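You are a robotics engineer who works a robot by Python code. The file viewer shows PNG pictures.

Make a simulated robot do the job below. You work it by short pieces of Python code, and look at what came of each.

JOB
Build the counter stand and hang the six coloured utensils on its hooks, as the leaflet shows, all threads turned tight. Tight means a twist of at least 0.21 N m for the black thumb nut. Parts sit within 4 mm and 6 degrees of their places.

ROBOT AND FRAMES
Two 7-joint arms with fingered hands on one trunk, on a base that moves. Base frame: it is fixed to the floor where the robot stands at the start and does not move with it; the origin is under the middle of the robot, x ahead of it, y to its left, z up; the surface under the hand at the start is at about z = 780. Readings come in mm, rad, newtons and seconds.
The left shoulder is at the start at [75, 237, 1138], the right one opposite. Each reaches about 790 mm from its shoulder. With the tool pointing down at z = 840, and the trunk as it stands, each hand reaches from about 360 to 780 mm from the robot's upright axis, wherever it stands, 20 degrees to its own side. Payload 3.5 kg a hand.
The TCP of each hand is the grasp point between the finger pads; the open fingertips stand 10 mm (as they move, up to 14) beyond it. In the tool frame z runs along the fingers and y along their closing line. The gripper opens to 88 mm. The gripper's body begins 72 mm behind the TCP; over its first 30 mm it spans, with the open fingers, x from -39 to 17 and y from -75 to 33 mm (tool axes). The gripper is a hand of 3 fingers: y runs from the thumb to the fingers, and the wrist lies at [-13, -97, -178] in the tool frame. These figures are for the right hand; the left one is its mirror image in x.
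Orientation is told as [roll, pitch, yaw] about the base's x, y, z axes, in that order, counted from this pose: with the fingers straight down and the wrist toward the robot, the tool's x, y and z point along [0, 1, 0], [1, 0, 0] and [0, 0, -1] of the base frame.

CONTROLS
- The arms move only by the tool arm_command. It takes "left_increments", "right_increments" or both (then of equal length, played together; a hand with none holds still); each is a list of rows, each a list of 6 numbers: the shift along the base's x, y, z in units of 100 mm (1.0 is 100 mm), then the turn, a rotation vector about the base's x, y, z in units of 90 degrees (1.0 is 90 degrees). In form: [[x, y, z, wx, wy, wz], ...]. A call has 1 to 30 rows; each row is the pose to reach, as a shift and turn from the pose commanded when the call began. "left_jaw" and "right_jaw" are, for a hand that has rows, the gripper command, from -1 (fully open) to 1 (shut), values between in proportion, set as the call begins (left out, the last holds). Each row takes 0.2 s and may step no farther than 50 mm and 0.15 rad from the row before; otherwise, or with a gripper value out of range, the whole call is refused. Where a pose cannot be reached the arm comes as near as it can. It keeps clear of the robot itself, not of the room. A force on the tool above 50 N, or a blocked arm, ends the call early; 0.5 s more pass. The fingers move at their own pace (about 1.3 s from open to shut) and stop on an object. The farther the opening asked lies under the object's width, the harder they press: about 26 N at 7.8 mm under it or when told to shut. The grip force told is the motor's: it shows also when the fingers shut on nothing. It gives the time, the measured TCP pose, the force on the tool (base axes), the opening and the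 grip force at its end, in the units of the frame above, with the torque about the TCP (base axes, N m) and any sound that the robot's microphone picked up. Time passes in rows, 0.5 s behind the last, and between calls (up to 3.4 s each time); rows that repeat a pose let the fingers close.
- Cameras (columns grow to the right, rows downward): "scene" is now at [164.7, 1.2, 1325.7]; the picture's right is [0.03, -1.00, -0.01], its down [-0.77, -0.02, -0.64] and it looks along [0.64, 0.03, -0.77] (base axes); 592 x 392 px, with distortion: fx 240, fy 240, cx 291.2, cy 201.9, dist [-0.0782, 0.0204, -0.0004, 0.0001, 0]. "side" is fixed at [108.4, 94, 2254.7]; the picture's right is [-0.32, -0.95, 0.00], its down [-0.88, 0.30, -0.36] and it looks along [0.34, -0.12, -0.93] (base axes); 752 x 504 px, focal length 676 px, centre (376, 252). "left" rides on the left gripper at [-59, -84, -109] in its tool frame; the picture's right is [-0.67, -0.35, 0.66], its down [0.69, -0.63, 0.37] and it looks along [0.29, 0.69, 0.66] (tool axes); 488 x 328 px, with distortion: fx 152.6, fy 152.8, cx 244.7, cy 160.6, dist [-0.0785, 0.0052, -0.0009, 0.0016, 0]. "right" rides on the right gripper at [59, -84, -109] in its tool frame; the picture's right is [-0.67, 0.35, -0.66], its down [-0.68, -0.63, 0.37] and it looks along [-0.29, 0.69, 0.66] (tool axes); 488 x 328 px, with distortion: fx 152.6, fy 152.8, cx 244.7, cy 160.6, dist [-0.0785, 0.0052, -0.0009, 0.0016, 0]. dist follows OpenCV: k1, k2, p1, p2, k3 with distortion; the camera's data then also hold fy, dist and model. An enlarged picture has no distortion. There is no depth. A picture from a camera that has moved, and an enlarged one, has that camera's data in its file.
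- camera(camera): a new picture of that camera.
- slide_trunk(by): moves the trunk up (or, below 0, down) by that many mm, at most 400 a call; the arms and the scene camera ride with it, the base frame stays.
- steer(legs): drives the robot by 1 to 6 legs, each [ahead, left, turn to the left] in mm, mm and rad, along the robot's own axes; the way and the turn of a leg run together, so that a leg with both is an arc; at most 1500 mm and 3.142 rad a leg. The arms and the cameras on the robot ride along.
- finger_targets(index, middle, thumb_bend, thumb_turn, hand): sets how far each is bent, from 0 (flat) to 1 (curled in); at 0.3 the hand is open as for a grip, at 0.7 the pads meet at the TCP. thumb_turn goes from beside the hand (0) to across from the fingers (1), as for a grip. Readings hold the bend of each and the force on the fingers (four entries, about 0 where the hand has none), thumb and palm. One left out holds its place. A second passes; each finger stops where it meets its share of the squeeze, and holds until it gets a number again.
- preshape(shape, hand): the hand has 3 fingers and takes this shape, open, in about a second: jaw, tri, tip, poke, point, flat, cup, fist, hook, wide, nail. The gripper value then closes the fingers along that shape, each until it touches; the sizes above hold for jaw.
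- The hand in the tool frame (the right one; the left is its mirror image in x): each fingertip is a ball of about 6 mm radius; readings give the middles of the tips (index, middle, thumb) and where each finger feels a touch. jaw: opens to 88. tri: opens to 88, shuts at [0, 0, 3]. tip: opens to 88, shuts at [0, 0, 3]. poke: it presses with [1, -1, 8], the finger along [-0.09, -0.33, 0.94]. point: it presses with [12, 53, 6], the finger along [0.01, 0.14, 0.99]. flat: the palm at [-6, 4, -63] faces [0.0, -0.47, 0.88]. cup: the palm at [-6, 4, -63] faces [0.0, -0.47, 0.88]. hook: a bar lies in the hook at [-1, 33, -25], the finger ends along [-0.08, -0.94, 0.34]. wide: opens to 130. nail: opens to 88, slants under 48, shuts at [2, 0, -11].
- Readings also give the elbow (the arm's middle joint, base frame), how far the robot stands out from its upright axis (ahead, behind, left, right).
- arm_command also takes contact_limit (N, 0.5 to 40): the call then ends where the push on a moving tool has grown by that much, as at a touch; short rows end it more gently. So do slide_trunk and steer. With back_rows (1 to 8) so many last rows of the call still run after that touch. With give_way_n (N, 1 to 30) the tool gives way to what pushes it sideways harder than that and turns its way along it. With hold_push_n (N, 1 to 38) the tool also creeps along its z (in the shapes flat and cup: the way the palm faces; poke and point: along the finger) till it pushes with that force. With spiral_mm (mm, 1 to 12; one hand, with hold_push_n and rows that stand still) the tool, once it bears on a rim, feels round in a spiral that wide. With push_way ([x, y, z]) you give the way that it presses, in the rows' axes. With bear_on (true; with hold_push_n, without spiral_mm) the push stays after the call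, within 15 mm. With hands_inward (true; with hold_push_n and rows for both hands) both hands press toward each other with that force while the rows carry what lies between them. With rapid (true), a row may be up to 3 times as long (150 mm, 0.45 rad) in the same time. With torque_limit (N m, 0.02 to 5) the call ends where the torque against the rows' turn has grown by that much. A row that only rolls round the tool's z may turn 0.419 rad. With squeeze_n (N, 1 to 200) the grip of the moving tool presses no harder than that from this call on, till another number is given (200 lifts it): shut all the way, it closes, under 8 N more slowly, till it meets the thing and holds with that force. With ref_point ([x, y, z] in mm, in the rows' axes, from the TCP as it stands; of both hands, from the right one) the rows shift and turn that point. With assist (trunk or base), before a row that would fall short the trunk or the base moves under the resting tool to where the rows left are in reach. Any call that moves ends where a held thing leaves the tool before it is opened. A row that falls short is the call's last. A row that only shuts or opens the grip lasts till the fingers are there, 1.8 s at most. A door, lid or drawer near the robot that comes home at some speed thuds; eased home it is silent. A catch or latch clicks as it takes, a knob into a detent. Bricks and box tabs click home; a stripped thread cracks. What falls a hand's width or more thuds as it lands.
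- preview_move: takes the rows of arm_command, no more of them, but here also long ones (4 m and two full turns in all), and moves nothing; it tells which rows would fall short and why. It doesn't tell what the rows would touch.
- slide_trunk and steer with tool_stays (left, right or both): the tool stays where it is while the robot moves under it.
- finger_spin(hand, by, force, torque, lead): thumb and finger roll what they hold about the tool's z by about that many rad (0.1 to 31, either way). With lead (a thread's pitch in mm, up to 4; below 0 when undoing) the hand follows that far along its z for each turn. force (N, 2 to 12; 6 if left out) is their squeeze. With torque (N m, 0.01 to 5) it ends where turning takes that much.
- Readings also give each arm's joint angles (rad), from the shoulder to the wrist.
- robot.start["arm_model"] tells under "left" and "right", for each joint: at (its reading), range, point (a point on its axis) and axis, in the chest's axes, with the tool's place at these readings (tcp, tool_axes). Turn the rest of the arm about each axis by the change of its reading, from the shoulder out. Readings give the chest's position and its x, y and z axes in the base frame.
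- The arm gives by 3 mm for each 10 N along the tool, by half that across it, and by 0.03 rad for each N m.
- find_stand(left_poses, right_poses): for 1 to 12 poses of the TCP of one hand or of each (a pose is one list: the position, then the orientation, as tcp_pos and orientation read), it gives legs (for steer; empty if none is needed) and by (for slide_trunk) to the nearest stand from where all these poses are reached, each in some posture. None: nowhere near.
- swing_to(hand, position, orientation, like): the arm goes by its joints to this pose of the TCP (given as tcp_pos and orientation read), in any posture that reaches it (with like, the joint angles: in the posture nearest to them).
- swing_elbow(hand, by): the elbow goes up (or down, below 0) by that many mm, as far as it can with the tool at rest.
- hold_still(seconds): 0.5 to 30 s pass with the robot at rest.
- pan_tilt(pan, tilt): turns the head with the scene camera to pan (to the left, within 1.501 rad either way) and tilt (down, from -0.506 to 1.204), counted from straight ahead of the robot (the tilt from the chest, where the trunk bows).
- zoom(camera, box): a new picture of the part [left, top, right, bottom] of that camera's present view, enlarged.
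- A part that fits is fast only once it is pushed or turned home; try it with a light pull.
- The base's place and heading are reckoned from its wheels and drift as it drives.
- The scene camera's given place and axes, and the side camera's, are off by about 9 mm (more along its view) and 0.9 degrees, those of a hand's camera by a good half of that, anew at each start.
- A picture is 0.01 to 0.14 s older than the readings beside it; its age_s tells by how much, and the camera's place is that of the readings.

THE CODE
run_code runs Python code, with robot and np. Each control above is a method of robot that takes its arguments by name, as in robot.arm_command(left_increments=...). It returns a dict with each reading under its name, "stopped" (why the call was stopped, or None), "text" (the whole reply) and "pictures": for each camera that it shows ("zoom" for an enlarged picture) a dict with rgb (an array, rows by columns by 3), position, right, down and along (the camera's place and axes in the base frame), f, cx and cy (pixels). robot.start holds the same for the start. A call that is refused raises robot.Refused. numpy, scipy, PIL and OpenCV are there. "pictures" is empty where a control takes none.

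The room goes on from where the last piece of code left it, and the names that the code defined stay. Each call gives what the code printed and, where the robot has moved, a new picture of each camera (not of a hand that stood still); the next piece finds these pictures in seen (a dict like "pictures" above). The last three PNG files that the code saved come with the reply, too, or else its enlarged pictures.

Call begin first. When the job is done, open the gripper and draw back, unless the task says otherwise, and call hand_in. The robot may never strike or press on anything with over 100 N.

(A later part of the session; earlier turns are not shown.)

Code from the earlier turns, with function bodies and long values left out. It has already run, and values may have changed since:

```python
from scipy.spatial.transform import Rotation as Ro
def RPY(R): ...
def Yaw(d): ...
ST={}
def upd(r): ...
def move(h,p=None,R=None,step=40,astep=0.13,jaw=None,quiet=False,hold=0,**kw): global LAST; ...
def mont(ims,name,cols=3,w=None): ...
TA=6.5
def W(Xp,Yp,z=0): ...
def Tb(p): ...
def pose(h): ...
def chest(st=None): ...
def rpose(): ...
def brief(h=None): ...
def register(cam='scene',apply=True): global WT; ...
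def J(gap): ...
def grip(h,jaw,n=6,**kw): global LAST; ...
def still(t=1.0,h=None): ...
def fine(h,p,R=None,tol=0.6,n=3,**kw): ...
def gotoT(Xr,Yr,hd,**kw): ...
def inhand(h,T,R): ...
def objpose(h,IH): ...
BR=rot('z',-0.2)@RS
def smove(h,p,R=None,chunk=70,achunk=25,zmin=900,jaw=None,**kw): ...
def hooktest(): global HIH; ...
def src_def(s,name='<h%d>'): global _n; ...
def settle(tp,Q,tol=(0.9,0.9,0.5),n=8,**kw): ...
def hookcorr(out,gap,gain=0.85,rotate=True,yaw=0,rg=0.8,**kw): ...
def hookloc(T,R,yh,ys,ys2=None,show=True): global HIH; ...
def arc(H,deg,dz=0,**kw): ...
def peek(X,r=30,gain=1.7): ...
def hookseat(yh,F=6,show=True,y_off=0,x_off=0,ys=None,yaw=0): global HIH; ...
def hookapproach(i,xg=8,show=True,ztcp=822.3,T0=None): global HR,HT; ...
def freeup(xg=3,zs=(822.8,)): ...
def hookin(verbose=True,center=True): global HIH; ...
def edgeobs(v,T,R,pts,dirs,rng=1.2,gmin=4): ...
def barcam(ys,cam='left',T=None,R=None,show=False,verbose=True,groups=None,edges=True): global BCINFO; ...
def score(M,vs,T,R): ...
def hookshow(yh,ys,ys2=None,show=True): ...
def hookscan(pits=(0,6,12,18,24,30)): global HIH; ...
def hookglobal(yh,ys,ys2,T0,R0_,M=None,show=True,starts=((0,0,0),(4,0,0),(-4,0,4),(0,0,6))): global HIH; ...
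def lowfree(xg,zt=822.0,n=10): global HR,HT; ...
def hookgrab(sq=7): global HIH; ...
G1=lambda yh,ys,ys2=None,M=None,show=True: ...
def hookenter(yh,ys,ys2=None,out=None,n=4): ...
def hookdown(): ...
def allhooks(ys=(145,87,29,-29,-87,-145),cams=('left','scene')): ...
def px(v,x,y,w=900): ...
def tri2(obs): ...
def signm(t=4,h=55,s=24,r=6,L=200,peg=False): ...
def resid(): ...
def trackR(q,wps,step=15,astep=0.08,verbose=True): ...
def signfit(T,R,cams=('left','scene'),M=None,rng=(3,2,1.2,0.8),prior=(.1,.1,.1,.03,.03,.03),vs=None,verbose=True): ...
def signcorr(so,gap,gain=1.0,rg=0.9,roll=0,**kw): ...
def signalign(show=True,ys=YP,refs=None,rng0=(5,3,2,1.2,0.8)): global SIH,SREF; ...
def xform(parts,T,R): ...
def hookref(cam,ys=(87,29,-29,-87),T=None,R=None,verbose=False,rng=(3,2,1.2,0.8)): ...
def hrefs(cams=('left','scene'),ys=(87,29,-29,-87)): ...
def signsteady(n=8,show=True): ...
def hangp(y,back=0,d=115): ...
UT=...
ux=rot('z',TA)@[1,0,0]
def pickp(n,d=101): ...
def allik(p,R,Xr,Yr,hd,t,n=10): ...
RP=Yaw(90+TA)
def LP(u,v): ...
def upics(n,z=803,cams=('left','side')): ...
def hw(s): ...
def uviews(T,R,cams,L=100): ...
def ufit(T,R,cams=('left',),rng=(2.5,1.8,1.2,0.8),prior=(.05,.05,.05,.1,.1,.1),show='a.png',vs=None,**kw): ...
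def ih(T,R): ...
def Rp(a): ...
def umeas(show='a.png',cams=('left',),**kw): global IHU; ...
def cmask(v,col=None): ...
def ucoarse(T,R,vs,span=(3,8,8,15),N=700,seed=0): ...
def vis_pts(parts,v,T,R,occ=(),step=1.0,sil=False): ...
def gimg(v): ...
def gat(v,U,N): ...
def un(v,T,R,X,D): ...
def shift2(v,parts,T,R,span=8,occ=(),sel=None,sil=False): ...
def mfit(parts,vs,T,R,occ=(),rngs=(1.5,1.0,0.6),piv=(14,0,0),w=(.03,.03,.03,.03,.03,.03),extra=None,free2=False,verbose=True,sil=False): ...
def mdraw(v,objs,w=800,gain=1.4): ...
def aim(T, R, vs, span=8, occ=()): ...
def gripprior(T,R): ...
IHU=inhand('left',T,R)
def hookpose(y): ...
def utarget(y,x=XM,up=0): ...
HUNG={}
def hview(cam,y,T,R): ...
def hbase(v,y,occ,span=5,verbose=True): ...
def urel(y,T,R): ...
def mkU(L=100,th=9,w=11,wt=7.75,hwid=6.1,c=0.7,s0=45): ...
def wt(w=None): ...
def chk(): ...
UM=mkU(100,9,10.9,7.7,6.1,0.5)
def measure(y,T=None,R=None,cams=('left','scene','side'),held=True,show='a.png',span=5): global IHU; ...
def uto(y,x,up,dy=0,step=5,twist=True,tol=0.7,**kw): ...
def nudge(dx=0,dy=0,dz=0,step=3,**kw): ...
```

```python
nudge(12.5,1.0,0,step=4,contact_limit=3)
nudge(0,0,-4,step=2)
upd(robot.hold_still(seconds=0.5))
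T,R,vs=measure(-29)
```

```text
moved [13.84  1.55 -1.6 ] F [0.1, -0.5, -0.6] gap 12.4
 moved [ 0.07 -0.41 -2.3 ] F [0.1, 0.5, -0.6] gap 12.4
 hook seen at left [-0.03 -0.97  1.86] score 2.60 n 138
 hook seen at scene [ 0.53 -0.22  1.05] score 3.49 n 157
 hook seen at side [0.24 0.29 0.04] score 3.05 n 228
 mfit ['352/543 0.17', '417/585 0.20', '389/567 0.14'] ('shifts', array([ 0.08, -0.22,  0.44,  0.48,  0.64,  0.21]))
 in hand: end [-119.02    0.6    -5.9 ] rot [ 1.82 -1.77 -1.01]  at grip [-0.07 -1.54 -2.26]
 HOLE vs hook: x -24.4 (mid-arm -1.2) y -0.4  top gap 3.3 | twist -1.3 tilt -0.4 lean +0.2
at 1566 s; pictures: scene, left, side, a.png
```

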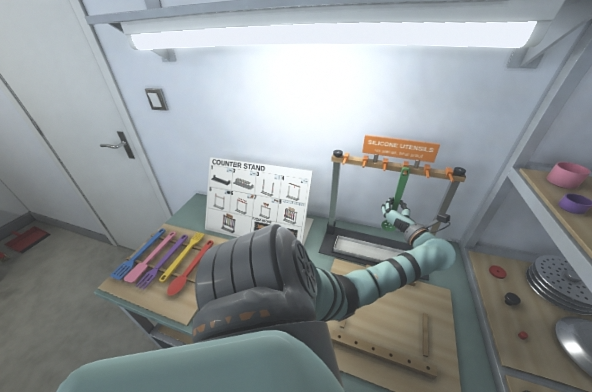

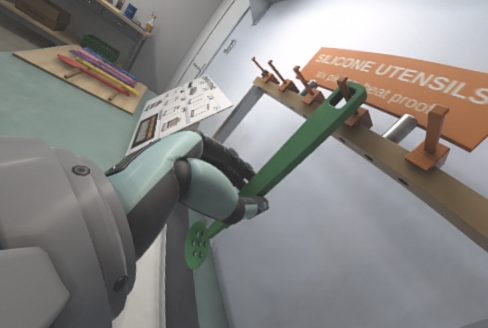

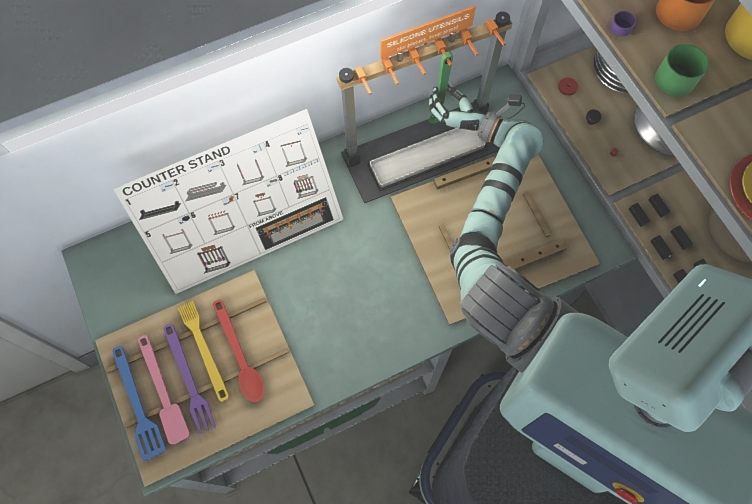

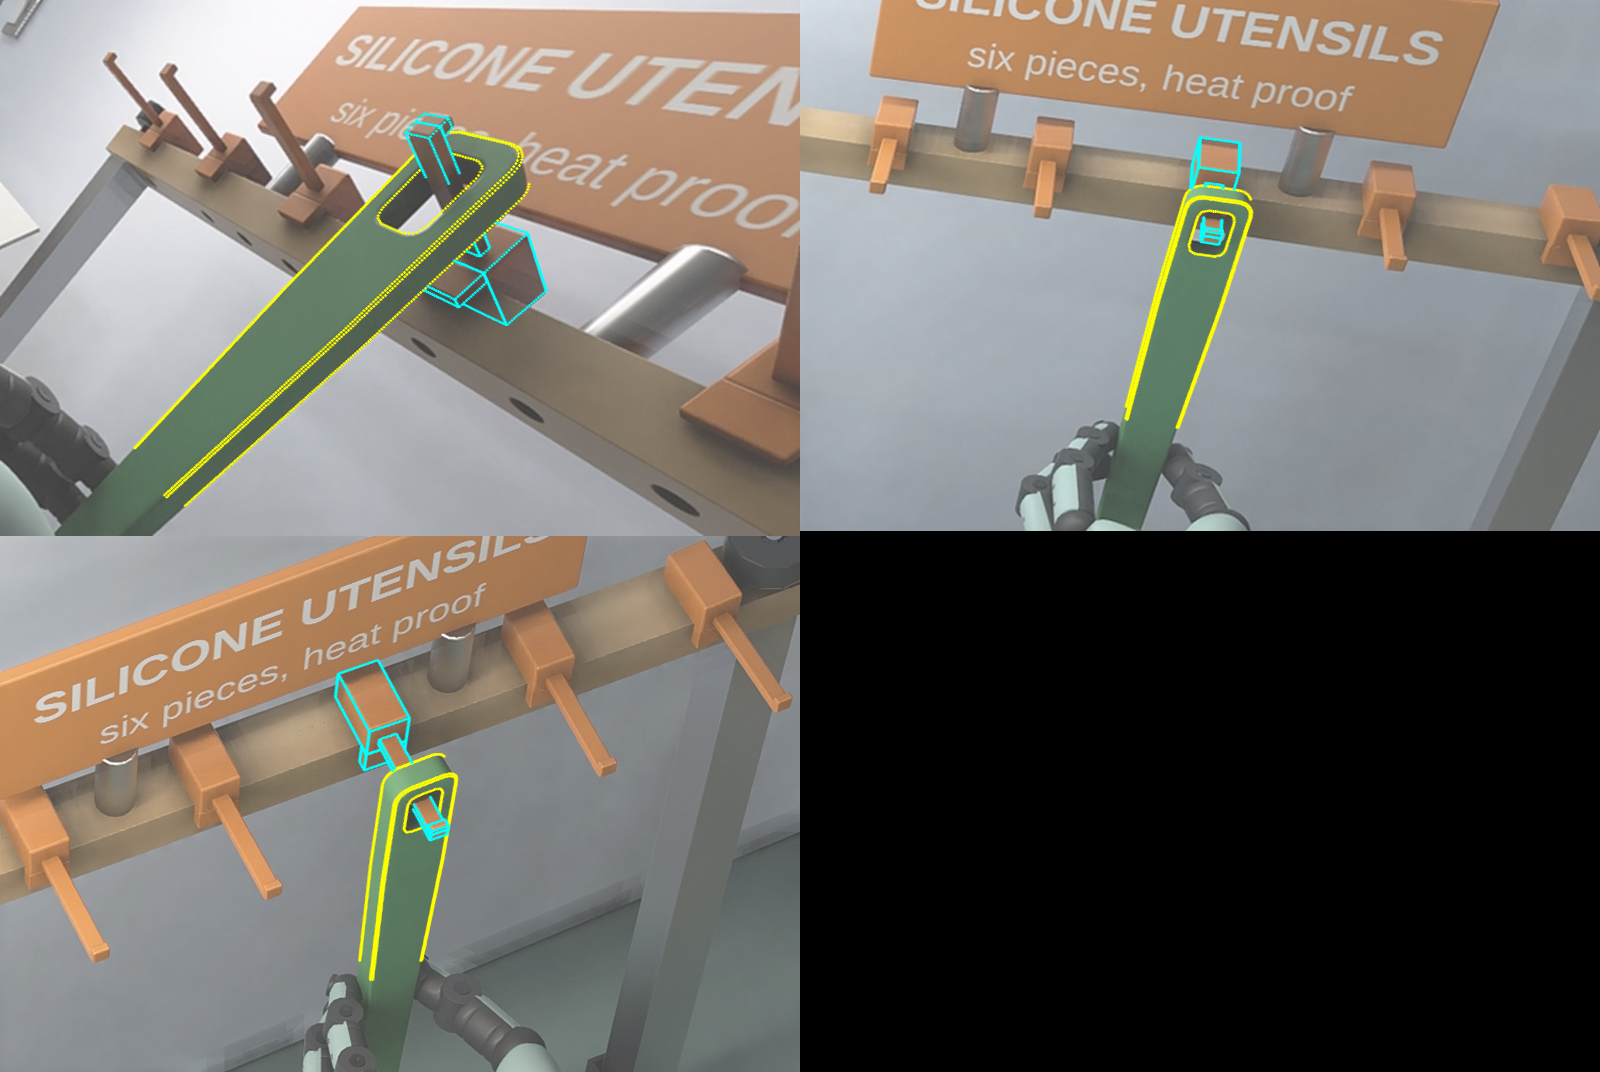

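```python
nudge(0.7,0.3,-3.3,step=1.5)
still(0.8,'left')
T,R,vs=measure(-29)
```

```text
moved [ 0.68  1.16 -2.5 ] F [-1.1, -0.3, 1.5] gap 12.5
left meanF [-0.08, -0.33, 0.94] F [-0.1, -0.3, 0.9] T [0.04, -0.02, 0.02] ff [6.0, 3.3, 0.0, 0.0, 9.3, 0.0] touch [[-5.6, 6.9, 2.7], [9.0, 6.2, 4.0], [-0.9, -10.8, 2.6]]
 hook seen at left [-0.25 -0.69  1.8 ] score 2.71 n 138
 hook seen at scene [ 0.52 -0.01  0.98] score 3.48 n 174
 hook seen at side [ 0.17  0.36 -0.03] score 3.05 n 234
 mfit ['361/537 0.15', '393/566 0.22', '355/546 0.16'] ('shifts', array([ 0.21, -0.36,  0.84,  0.52,  1.22,  0.34]))
 in hand: end [-118.76    1.91   -4.84] rot [ 2.52 -1.77 -1.92]  at grip [-0.12 -2.14 -1.26]
 HOLE vs hook: x -22.8 (mid-arm +0.4) y +1.9  top gap 0.5 | twist -0.7 tilt -0.5 lean -0.7
at 1568 s; pictures: scene, left, side, a.png
```

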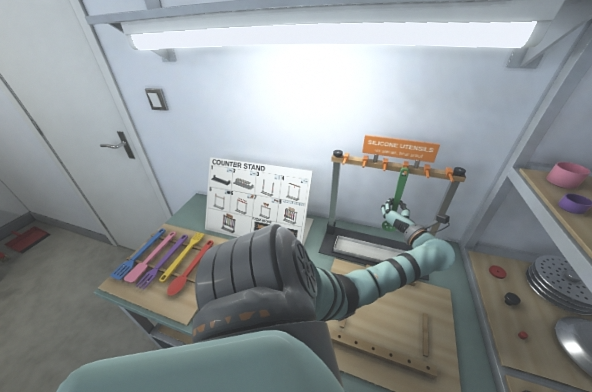

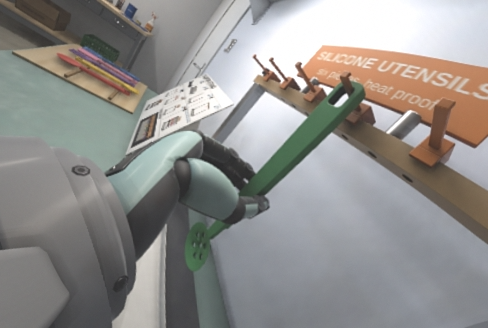

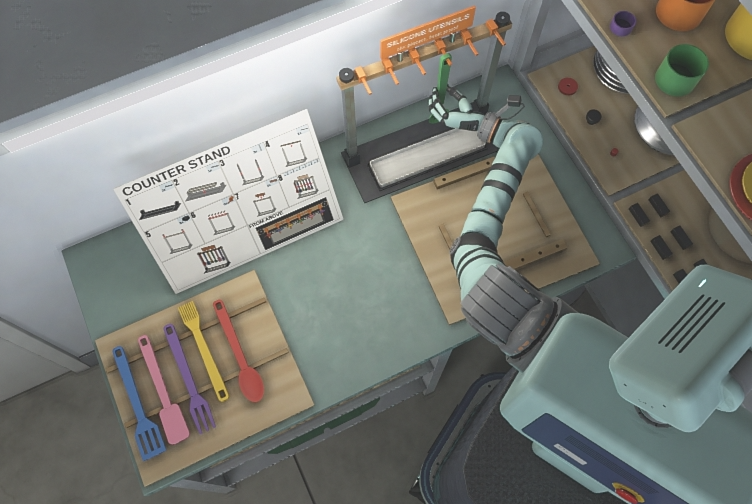

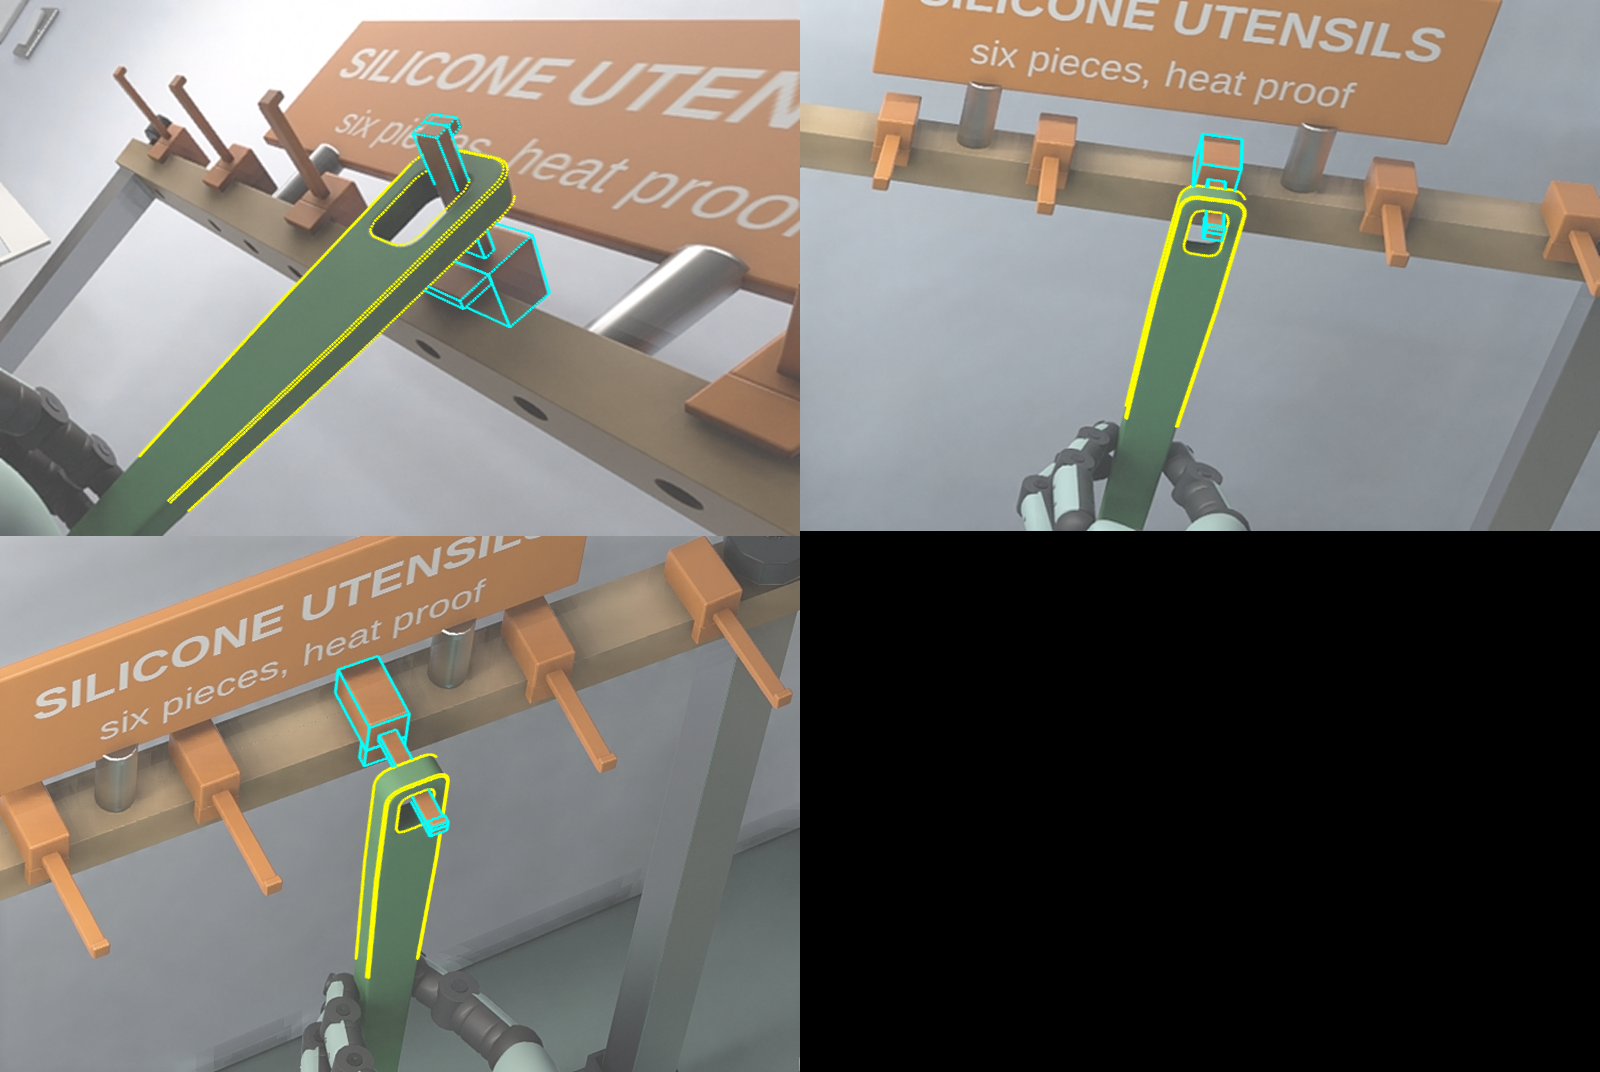

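```python
nudge(0,-1.5,0.7,step=1.5)
still(0.6,'left')
T,R,vs=measure(-29,show=None)
```

```text
moved [ 0.3  -1.52  0.2 ] F [0.0, 0.7, 0.3] gap 12.5
left meanF [-0.03, -0.26, -0.84] F [0.8, 0.3, 0.4] T [-0.02, -0.02, -0.01] ff [6.2, 3.1, 0.0, 0.0, 9.3, 0.1] touch [[-6.0, 7.3, 3.2], [8.2, 6.4, 4.2], [-0.7, -10.6, 1.5]]
 hook seen at left [ 0.99 -1.45  0.11] score 2.70 n 135
 hook seen at scene [ 0.59 -0.05  1.13] score 3.49 n 158
 hook seen at side [0.23 0.33 0.02] score 3.06 n 230
 mfit ['358/541 0.15', '376/576 0.22', '388/556 0.14'] ('shifts', array([-0.02,  0.15,  0.27,  0.32,  0.35, -0.09]))
 in hand: end [-118.87    2.61   -5.47] rot [ 2.4  -1.68 -2.3 ]  at grip [-0.15 -2.24 -2.08]
 HOLE vs hook: x -23.3 (mid-arm -0.1) y +1.1  top gap 1.1 | twist -0.8 tilt -0.4 lean -1.1
at 1569 s; pictures: scene, side, 4264_zoom.png, 4266_zoom.png, 4268_zoom.png
```

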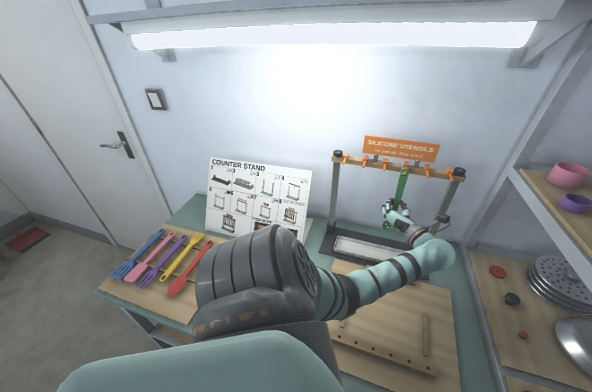

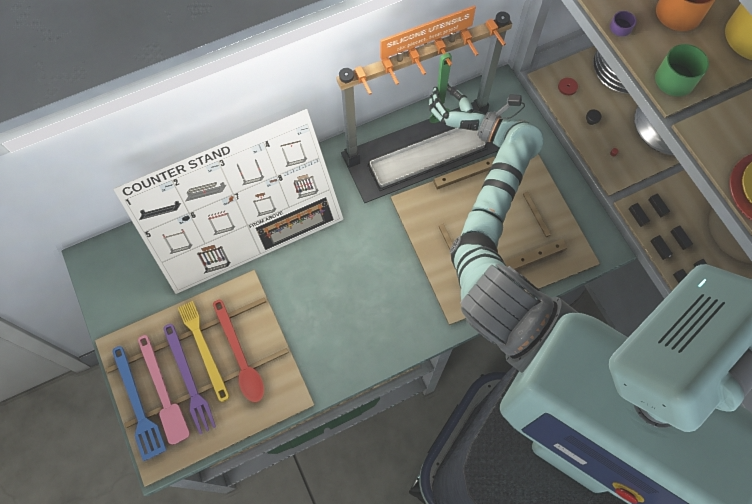

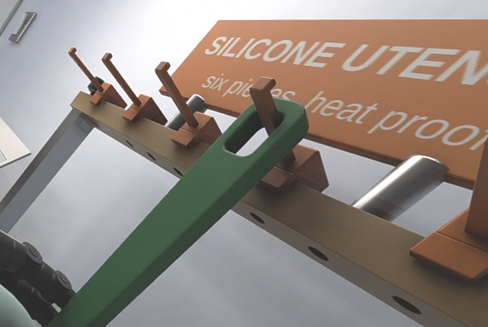

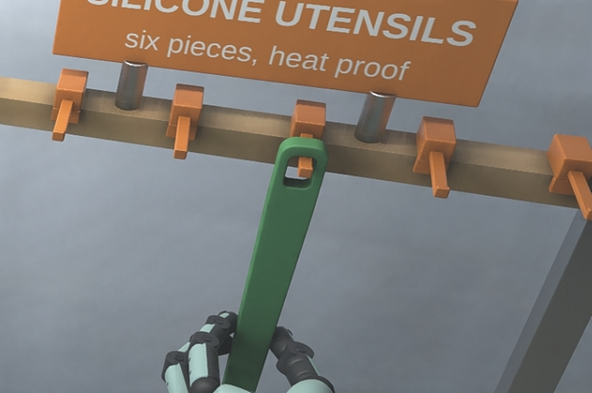

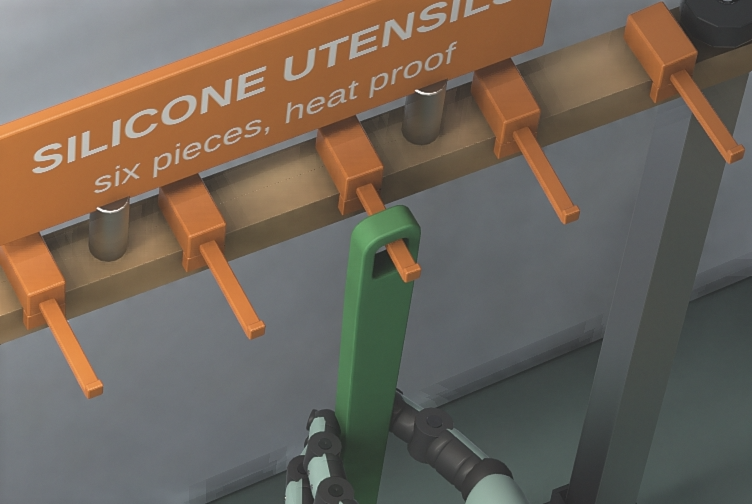

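```python
nudge(0,-0.5,-0.8,step=1)
grip('left',1,n=3,squeeze_n=3)
grip('left',J(34),n=5)
upd(robot.hold_still(seconds=2))
T,R,vs=measure(-29,T,R,held=False)
```

```text
moved [-0.77 -1.05 -0.2 ] F [0.1, -0.6, 0.2] gap 12.4
left: p=[ 870.74 -319.19 1014.8 ] rpy=[-88.69  -1.32  97.05] F=[ 0.2 -0.6  0.9] T=[0.03, 0.0, 0.0] gap=14.0 grip=2.9 el=[ 495. -242. 1016.] q=[0.44, 0.36, 0.17, 1.17, 1.27, 1.87, -0.68]
   tips [[-5.2, 10.8, 2.3], [9.4, 11.0, 3.2], [-0.1, -16.9, 2.1]] ff [2.4, 1.6, 0.0, 0.1, 3.8, 0.0] [('left_touch', [[-5.5, 6.6, 3.5], [9.6, 6.5, 3.0], [-1.2, -11.4, 1.8]])]
left: p=[ 870.84 -319.19 1014.5 ] rpy=[-88.69  -1.32  97.05] F=[ 0.6  0.3 -0.1] T=[0.0, -0.02, 0.0] gap=32.8 grip=0.1 el=[ 495. -242. 1016.] q=[0.44, 0.36, 0.17, 1.17, 1.27, 1.87, -0.68]
   tips [[-5.4, 23.1, 4.3], [9.5, 23.3, 2.8], [0.6, -23.8, 3.3]] ff [0.0, 0.1, 0.1, 0.0, 0.0, 0.0] []
 hook seen at left [ 0.48 -1.32  1.14] score 2.69 n 147
 hook seen at scene [ 0.5  -0.16  0.98] score 3.50 n 163
 hook seen at side [ 0.16  0.32 -0.02] score 3.06 n 231
 mfit ['362/544 0.15', '404/578 0.20', '382/561 0.14'] ('shifts', array([ 0.33, -0.62,  0.88,  0.67,  1.29,  0.45]))
 HOLE vs hook: x -22.2 (mid-arm +1.0) y -0.4  top gap 0.5 | twist -1.7 tilt +0.0 lean +0.1
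at 1575 s; pictures: scene, left, side, a.png
```

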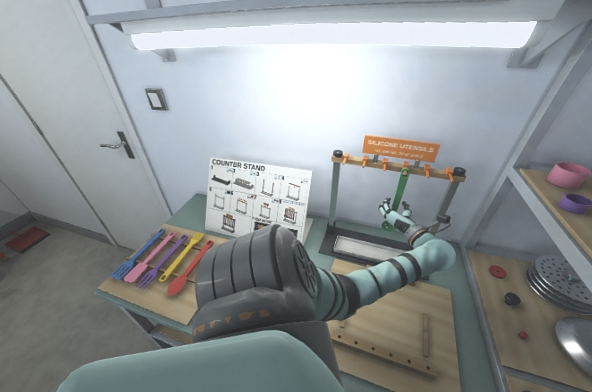

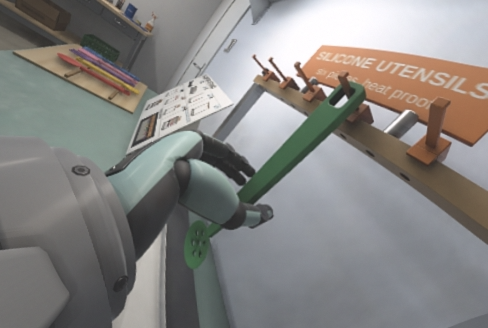

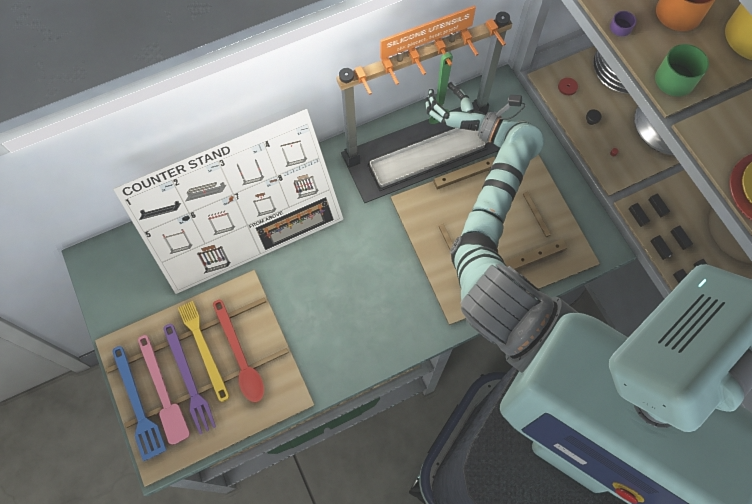

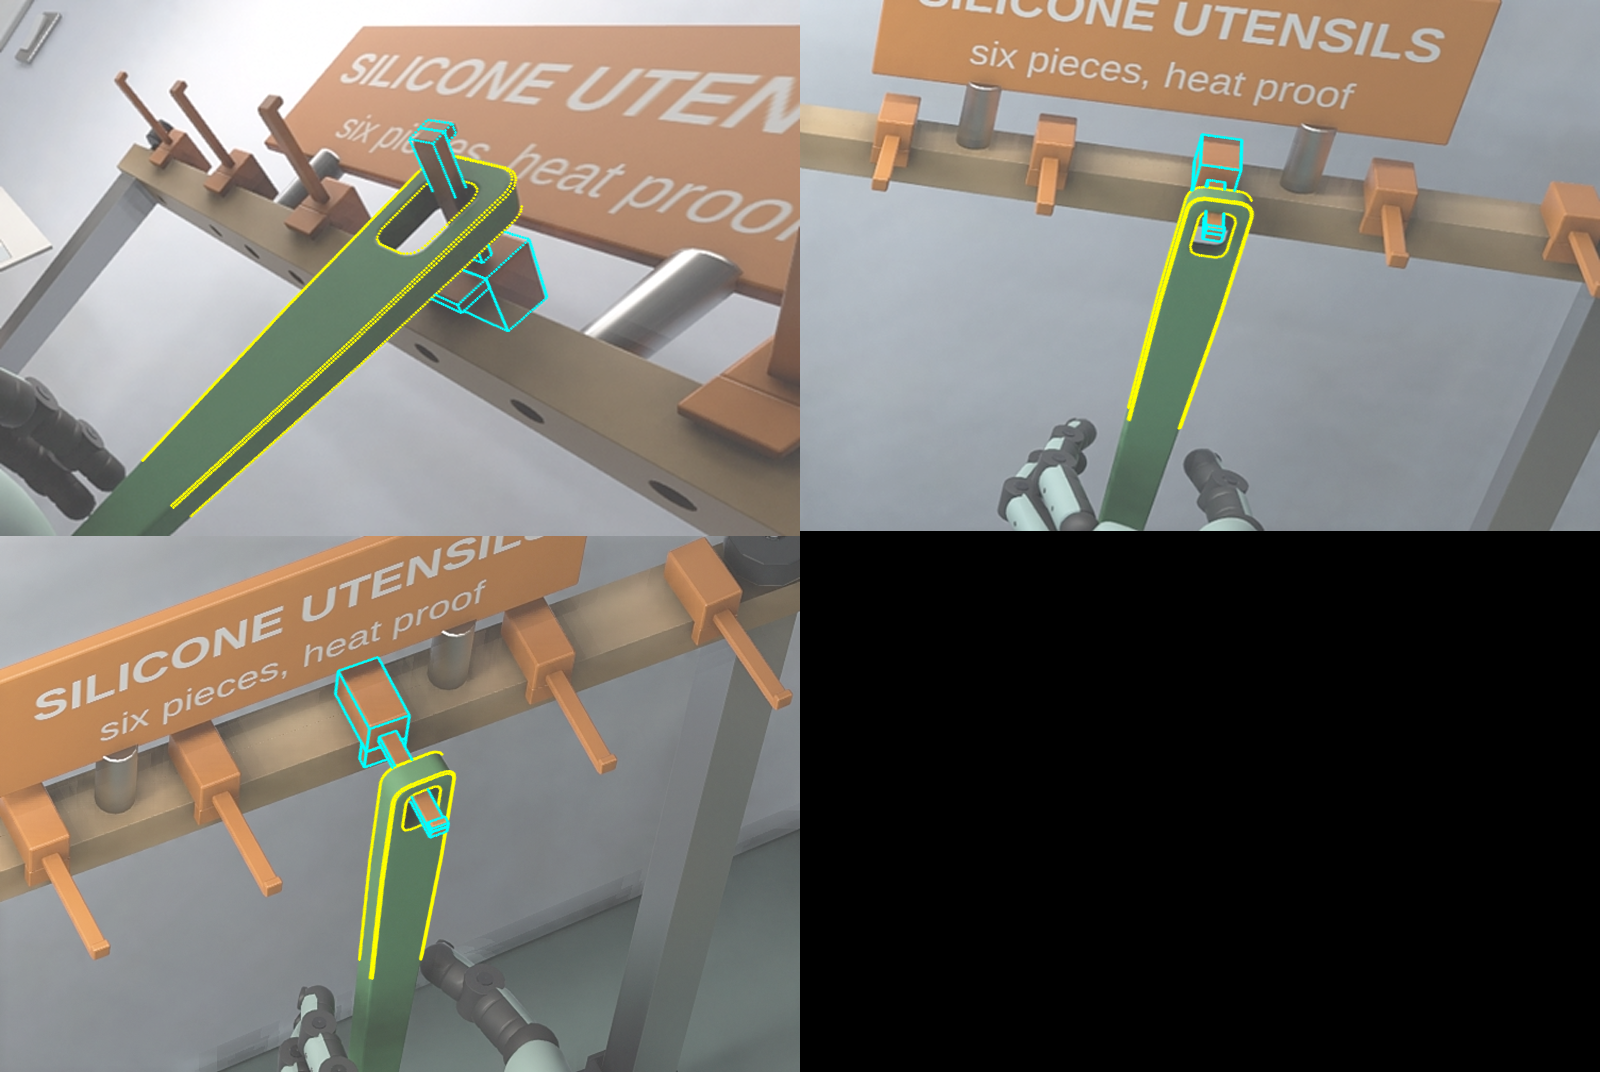

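```python
HUNG['green']=(T.copy(),R.copy())
def rY(): return Tb(np.r_[rpose()[:2],0])[1]
def withdraw():
    nudge(-30,0,0,step=6); nudge(-70,0,0,step=20)
    smove('left',W(695,rY()+40,1010),Rp(0))
def topick(name,Yr=None):
    upd(robot.slide_trunk(by=float(1316.6-chest()[0][2])))
    g=pickp(name,105); Yr=Tb(g)[1]-420 if Yr is None else Yr
    gotoT(40,Yr,-60); register(); Yr=rY()
    smove('left',W(600,Yr+145,1020),Rp(45))
    smove('left',W(580,Yr+335,950),Rp(75))
    smove('left',g+[0,0,60],RP,jaw=J(32))
def onboard(name,show='a.png'):
    x,y,s=UT[name]; R=Yaw(90*s+TA); T=np.array([x,y,801.])+s*14.5*ux
    vs=uviews(T,R,('left','side'),60); A=[];b=[]
    for v in vs:
        d,sc=shift2(v,UM,T,R,6,sel=lambda X:X[:,0]<35); print('  seen',v['cam'],R.T@d,'%.2f'%sc); A+=[v['right'],v['down']]; b+=[d@v['right'],d@v['down']]
        if v['cam']=='left': dl=d
    r=(T-vs[0]['position']); T=T+dl-r*dl[2]/r[2]
    T,R=mfit(UM,vs[:1],T,R,rngs=(2,1.3,0.9,0.7),w=(.03,.03,5,5,5,.1))
    print(' end',T,'yaw',np.degrees(RPY(R))[2],' vs first guess',R.T@(T-np.array([x,y,801.])-s*14.5*ux))
    mont([mdraw(v,[(UM,T,R,(255,255,0))]) for v in vs],show,2); return T,R
withdraw()
T,R,vs=measure(-29,*HUNG['green'],held=False,show=None); HUNG['green']=(T.copy(),R.copy())
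CUR='pink'; topick('pink')
TB_,RB_=onboard('pink')
```

```text
moved [-30.81  -0.47  -0.5 ] F [-0.1, 0.6, 0.8] gap 32.8
 moved [-70.82   0.7    0.5 ] F [-0.4, 0.6, 0.6] gap 32.8
left: p=[ 723.58 -198.32 1010.  ] rpy=[-89.78   0.29  94.24] F=[0.5 0.4 0.2] T=[-0.02, 0.0, 0.0] gap=32.8 grip=0.0 el=[377. -79. 980.] q=[-0.2, 0.34, 0.05, 1.96, 1.22, 2.06, -0.85]
 hook seen at left [-0.58 -0.98  1.95] score 3.37 n 38
 hook seen at scene [ 0.39 -0.66  0.89] score 3.52 n 164
 hook seen at side [ 0.18  0.31 -0.01] score 3.07 n 229
 mfit ['297/541 0.18', '404/585 0.22', '352/563 0.20'] ('shifts', array([1.11, 0.2 , 0.57, 1.14, 1.2 , 1.28]))
 HOLE vs hook: x -21.6 (mid-arm +1.6) y -0.5  top gap 0.6 | twist -3.7 tilt +0.3 lean +0.1
robot [ 48.37 -35.62 -53.7 ] None [319.0, 260.0, 572.0, 465.0]
 table frame [ 44.03 -40.87] -60.19627575572909
register n 59 WT [ 4.74 -1.08 -8.22] nuis [-0.   -0.02 -0.07 -0.19 -0.15  0.2 ] res 0.04
left: p=[ 582.21  174.38 1021.2 ] rpy=[-44.86   0.11  95.61] F=[-1.   1.1  0.4] T=[0.01, 0.01, 0.0] gap=32.8 grip=0.0 el=[ 246.  225. 1044.] q=[-0.41, 0.22, 0.41, 2.34, 1.66, 2.34, -1.76]
left: p=[544.74 360.99 950.7 ] rpy=[-14.9    0.29  96.3 ] F=[ 0.4 -0.2 -0.1] T=[0.01, 0.01, 0.02] gap=32.8 grip=0.1 el=[ 217.  310. 1099.] q=[-0.69, 0.32, 0.82, 2.03, 2.45, 2.12, -1.95]
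left: p=[506.52 444.11 863.1 ] rpy=[ 0.34  0.4  96.7 ] F=[ 0.4  0.1 -0.3] T=[-0.01, 0.0, 0.01] gap=31.5 grip=0.0 el=[ 225.  302. 1090.] q=[-0.63, 0.3, 0.93, 1.6, 2.61, 1.84, -2.09]
  seen left [ 0.29 -0.84  0.76] 3.09
  seen side [0.17 0.19 0.09] 3.11
 mfit ['352/567 0.17'] 
 end [623.97 457.23 801.22] yaw 96.18270401617295  vs first guess [ 0.58 -1.36 -0.22]
at 1592 s; pictures: scene, right, left, side, a.png
```

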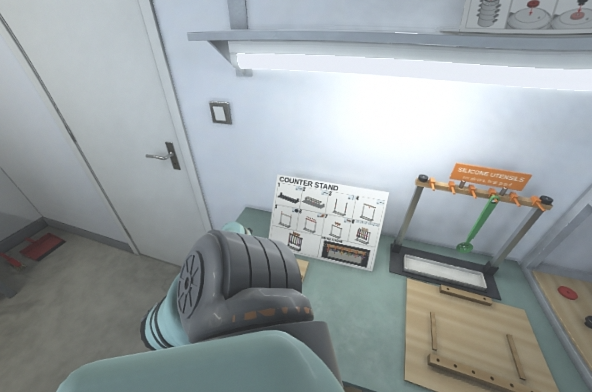

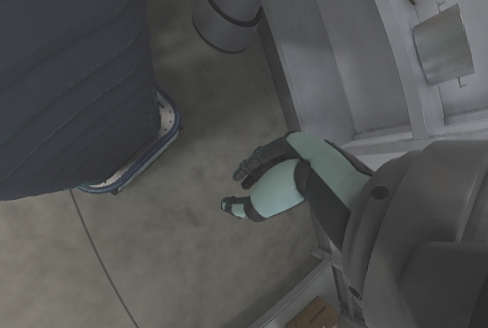

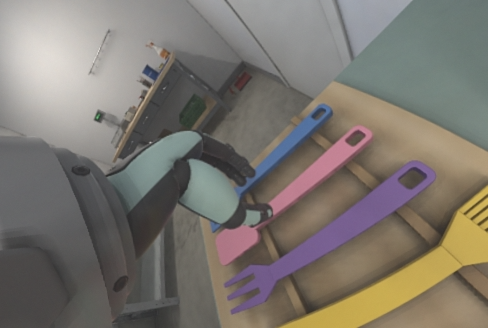

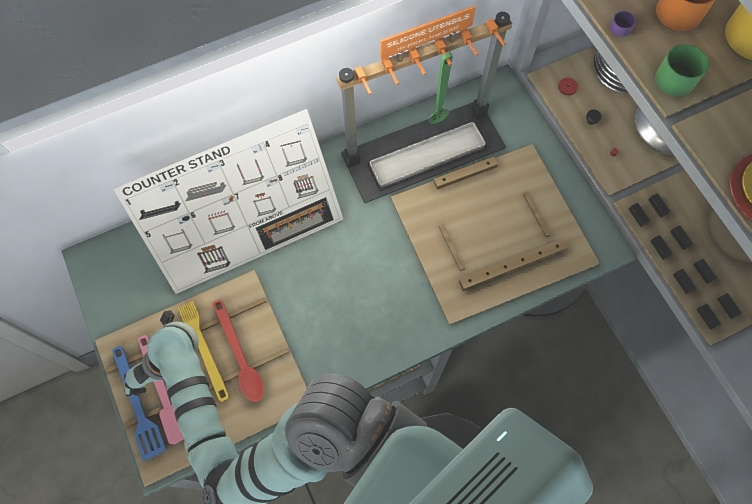

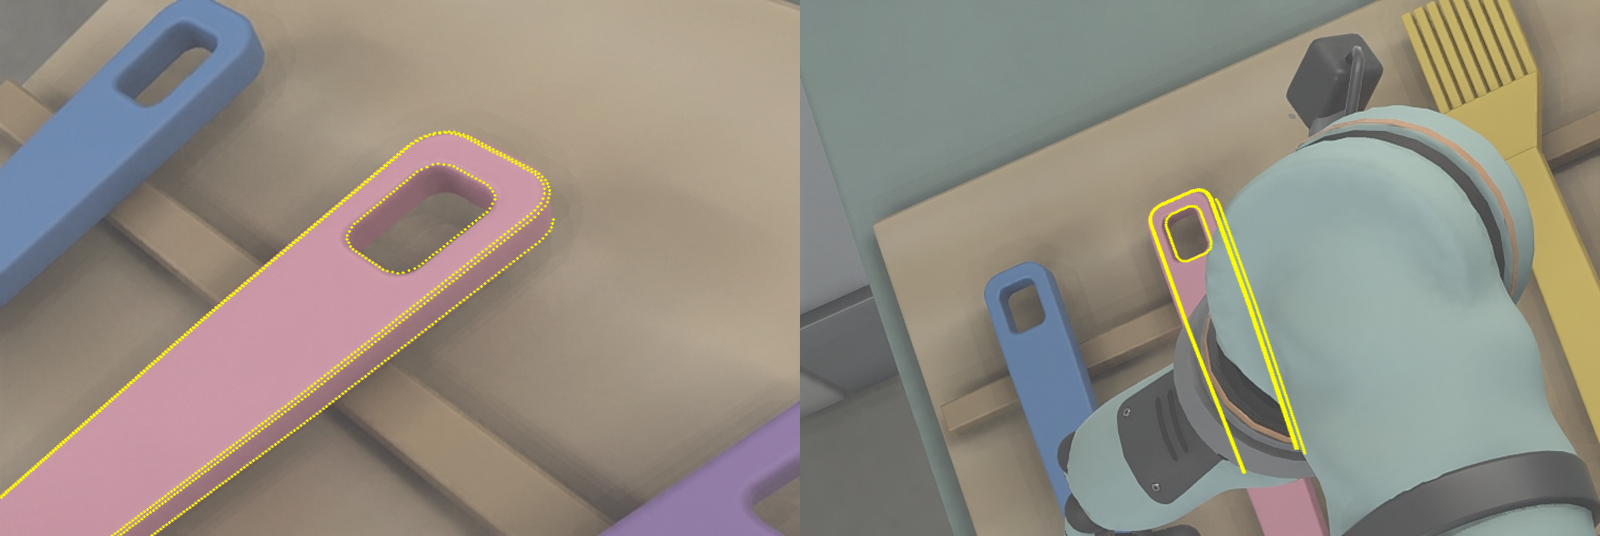

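```python
def pick(T,R,s=122,sq=10):
    global IHU
    gp=T+R@[s,0,0]; gp[2]=802.5; Q=Yaw(np.degrees(RPY(R))[2])
    move('left',gp+[0,0,22],Q,jaw=J(32),step=15,quiet=True)
    r=move('left',gp,Q,step=4,contact_limit=3,quiet=True)
    if r['stopped']: brief('left'); return False
    fine('left',gp,Q,contact_limit=3,tol=0.9)
    print(ST['left_finger forces'],ST['left_touch'])
    if max(ST['left_finger forces'])>0.5: return False
    grip('left',1,n=6,squeeze_n=sq)
    IHU=inhand('left',T,R)
    p,Q=pose('left'); move('left',p+[0,0,15],Q,step=4,quiet=True); still(0.6,'left'); return True
def inh(show='a.png',cams=('left',),span=7):
    global IHU
    T,R=objpose('left',IHU); vs=uviews(T,R,cams)
    T,R=aim(T,R,vs,span)
    T,R=mfit(UM,vs,T,R,rngs=(2.2,1.5,1.0,0.7),extra=gripprior,free2=len(vs)>1,w=(.03,.03,.03,.15,.1,.1)); IHU=ih(T,R)
    if show: mont([mdraw(v,[(UM,T+v['off'],R,(255,255,0))]) for v in vs],show,2)
    return T,R
if pick(TB_,RB_,125): inh()
```

```text
left: p=[499.42 443.77 801.7 ] rpy=[-0.06 -0.11 96.13] F=[-0.2  0.1 -0.8] T=[-0.03, -0.01, 0.02] gap=31.5 grip=0.0 el=[ 235.  274. 1064.] q=[-0.53, 0.26, 0.93, 1.41, 2.6, 1.6, -1.98]
[0.1, 0.0, 0.0, 0.0, 0.0, 0.1] [[-5.5, 6.6, 3.5], [9.6, 6.5, 3.0], [-1.2, -11.4, 1.8]]
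left: p=[499.32 443.87 801.5 ] rpy=[ 0.06 -0.11 96.13] F=[-0.2 -0.1  0.1] T=[-0.04, 0.02, 0.01] gap=11.7 grip=10.3 el=[ 232.  273. 1068.] q=[-0.53, 0.26, 0.93, 1.41, 2.6, 1.6, -1.98]
   tips [[-5.7, 10.7, 4.6], [10.3, 12.0, 2.4], [0.7, -13.5, 3.4]] ff [7.3, 2.9, 0.1, 0.0, 10.1, 0.1] [('left_touch', [[-6.1, 7.2, 2.9], [10.0, 8.3, 2.7], [0.4, -9.6, 3.2]])]
left meanF [-0.31, -0.17, -0.34] F [-0.9, -0.8, -0.3] T [-0.03, -0.03, -0.01] ff [7.1, 3.0, 0.0, 0.1, 10.1, 0.0] touch [[-6.1, 7.3, 3.5], [9.6, 7.8, 2.8], [-1.0, -10.2, 2.3]]
 aim [ 3.37 -5.77  2.66]
 mfit ['412/567 0.12'] 
 in hand: end [-118.91  -10.95   -0.74] rot [-1.65 -1.75  4.4 ]  at grip [-0.41 -1.77  2.75]
at 1601 s; pictures: scene, left, side, a.png
```

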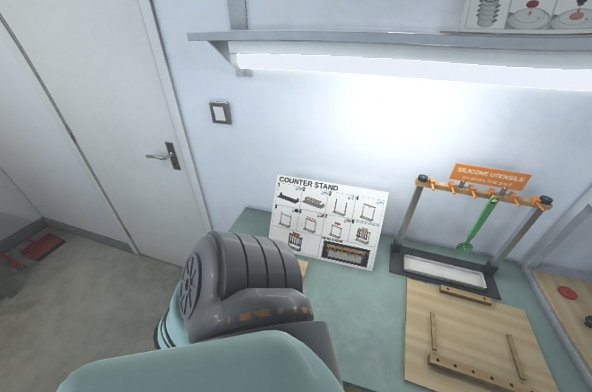

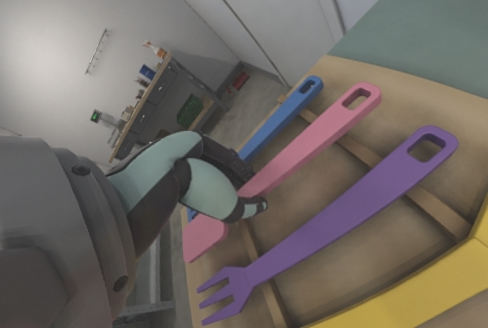

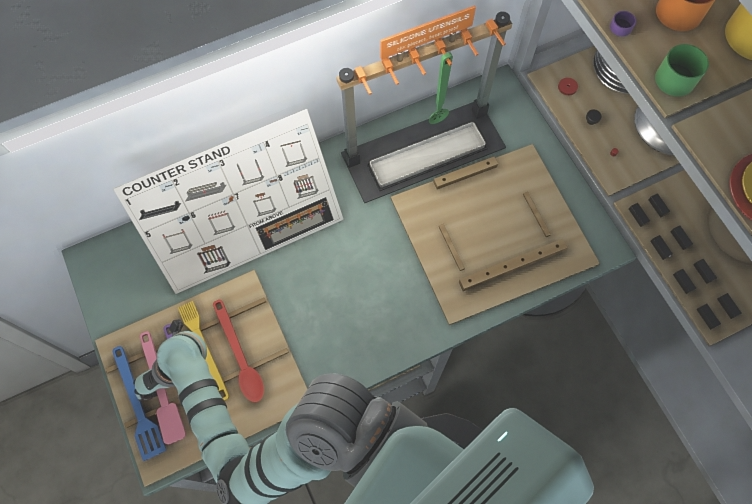

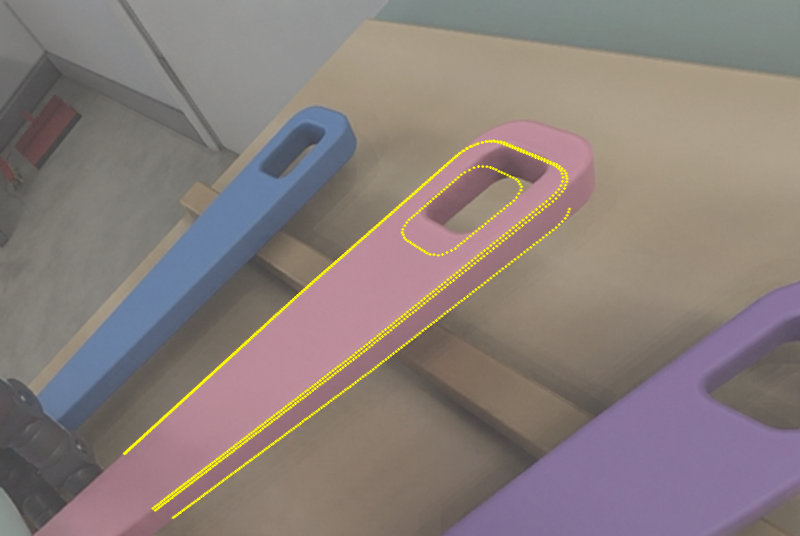

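```python
def aim(T,R,vs,span=8,occ=(),wx=1.5):
    # search the swing of the hole end about the grip point
    p,Q=pose('left'); s=(R.T@(p-T))[0]; G=T+R@[s,0,0]; best_=(-1,)
    XD=[vis_pts(UM,v,T,R,occ,1.2) for v in vs]; XD=[(X[X[:,0]<70],D[X[:,0]<70]) for X,D in XD]
    def sc(d):
        Rn=R@Ro.from_rotvec([0,d[2]/(s-14),-d[1]/(s-14)]).as_matrix(); Tn=G+R@[d[0],0,0]-Rn@[s,0,0]; t=0
        for v,(X,D) in zip(vs,XD):
            u,n_,_=un(v,Tn,Rn,X,D); t+=np.sqrt(gat(v,u[None],n_[None])).mean()
        return t-0.0005*(d[1]**2+d[2]**2)-0.003*d[0]**2,Tn,Rn
    c=np.zeros(3); r=(T+R@[14,0,0]-vs[0]['position']); r=R.T@r; e=np.array([0,r[2],-r[1]]); e/=np.linalg.norm(e); f=np.array([0,r[1],r[2]])/np.hypot(r[1],r[2])
    cand=[np.array([x,0,0])+a*e+b*f for x in np.arange(-3,3.1,0.75) for a in np.arange(-span,span+.1,0.5) for b in ([0] if len(vs)==1 else np.arange(-span,span+.1,1.0))]
    d=max(cand,key=lambda d:sc(d)[0]); print(' aim',d); return sc(d)[1:]
IHU=(IHU[0]+IHU[1]@[-6,0,0],IHU[1])
inh()
p,Q=pose('left')
```

```text
aim [0.75 0.   0.  ]
 mfit ['439/567 0.10'] 
 in hand: end [-124.08  -11.05   -0.51] rot [-2.04 -1.23  4.06]  at grip [-0.34 -2.22  1.98]
at 1601 s; pictures: a.png
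```

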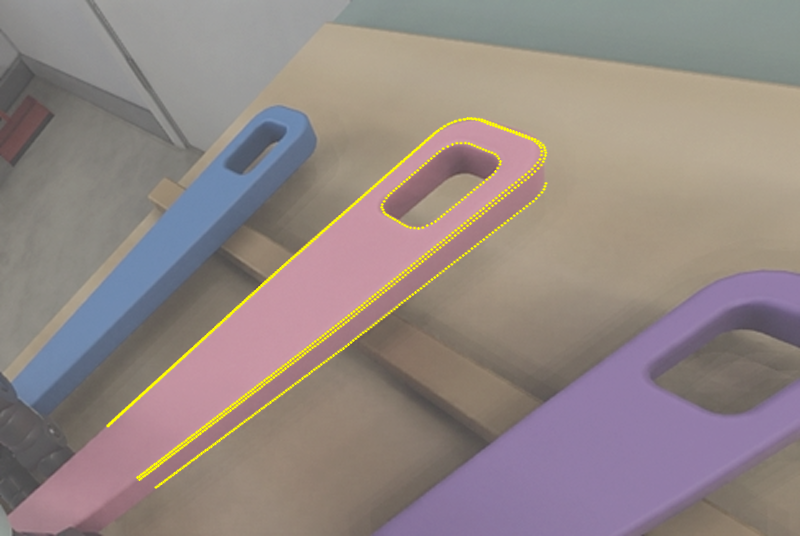

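```python
def carry():
    p,Q=pose('left'); move('left',p+[0,0,65],Q,step=15,quiet=True); Yr=rY()
    for w,a in (((580,Yr+335,950),75),((610,Yr+145,1030),45),((650,Yr+40,1070),0)):
        r=smove('left',W(*w),Rp(a),step=25,astep=0.1)
        if r['stopped']: return False
    return True
def tohang(Xr=88,Yr=-318,hd=-61,cz=1262):
    gotoT(Xr,Yr,hd); upd(robot.slide_trunk(by=float(cz-chest()[0][2]))); register(); brief('left')
if carry():
    tohang(); inh(cams=('left','scene','side'))
```

```text
left: p=[540.73 360.32 949.6 ] rpy=[-14.95   0.17  96.19] F=[ 0.2  0.4 -0.6] T=[-0.02, -0.02, 0.01] gap=11.7 grip=10.2 el=[ 216.  304. 1090.] q=[-0.66, 0.28, 0.85, 2.05, 2.42, 2.12, -2.0]
left: p=[ 593.62  175.58 1028.8 ] rpy=[-45.15   0.11  95.27] F=[ 0.1  0.2 -0.8] T=[-0.01, -0.03, 0.01] gap=11.4 grip=9.0 el=[ 249.  217. 1037.] q=[-0.37, 0.2, 0.46, 2.33, 1.67, 2.3, -1.8]
left: p=[ 648.41   76.73 1070.3 ] rpy=[-89.9    0.34  94.07] F=[ 0.3 -0.9 -1. ] T=[0.01, 0.02, 0.0] gap=12.0 grip=9.8 el=[ 301.  189. 1034.] q=[-0.22, 0.3, 0.09, 1.98, 1.22, 2.02, -0.86]
robot [ 120.32 -296.74  -54.44] None [315.0, 257.0, 566.0, 467.0]
 table frame [  85.95 -308.45] -60.943832924506886
register n 74 WT [ 6.31 -5.37 -8.74] nuis [ 0.    0.03  0.16 -0.55 -0.58  0.92] res 0.04
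left: p=[ 722.62 -202.34 1017.5 ] rpy=[-90.07  -0.11  93.64] F=[ 0.1 -0.2 -0.6] T=[-0.02, -0.03, -0.02] gap=11.9 grip=10.2 el=[ 324. -135.  962.] q=[-0.17, 0.05, 0.28, 2.0, 1.23, 1.65, -0.75]
 aim [ 3.    5.41 -4.55]
 mfit ['89/567 0.17', '116/493 0.39', '72/602 0.30'] ('shifts', array([-0.59,  1.26,  0.02,  0.6 , -1.49,  0.16]))
 in hand: end [-122.94   -4.75   -8.57] rot [-4.8  -4.32  1.38]  at grip [-0.38 -1.42  0.56]
at 1615 s; pictures: scene, right, left, side, a.png
```

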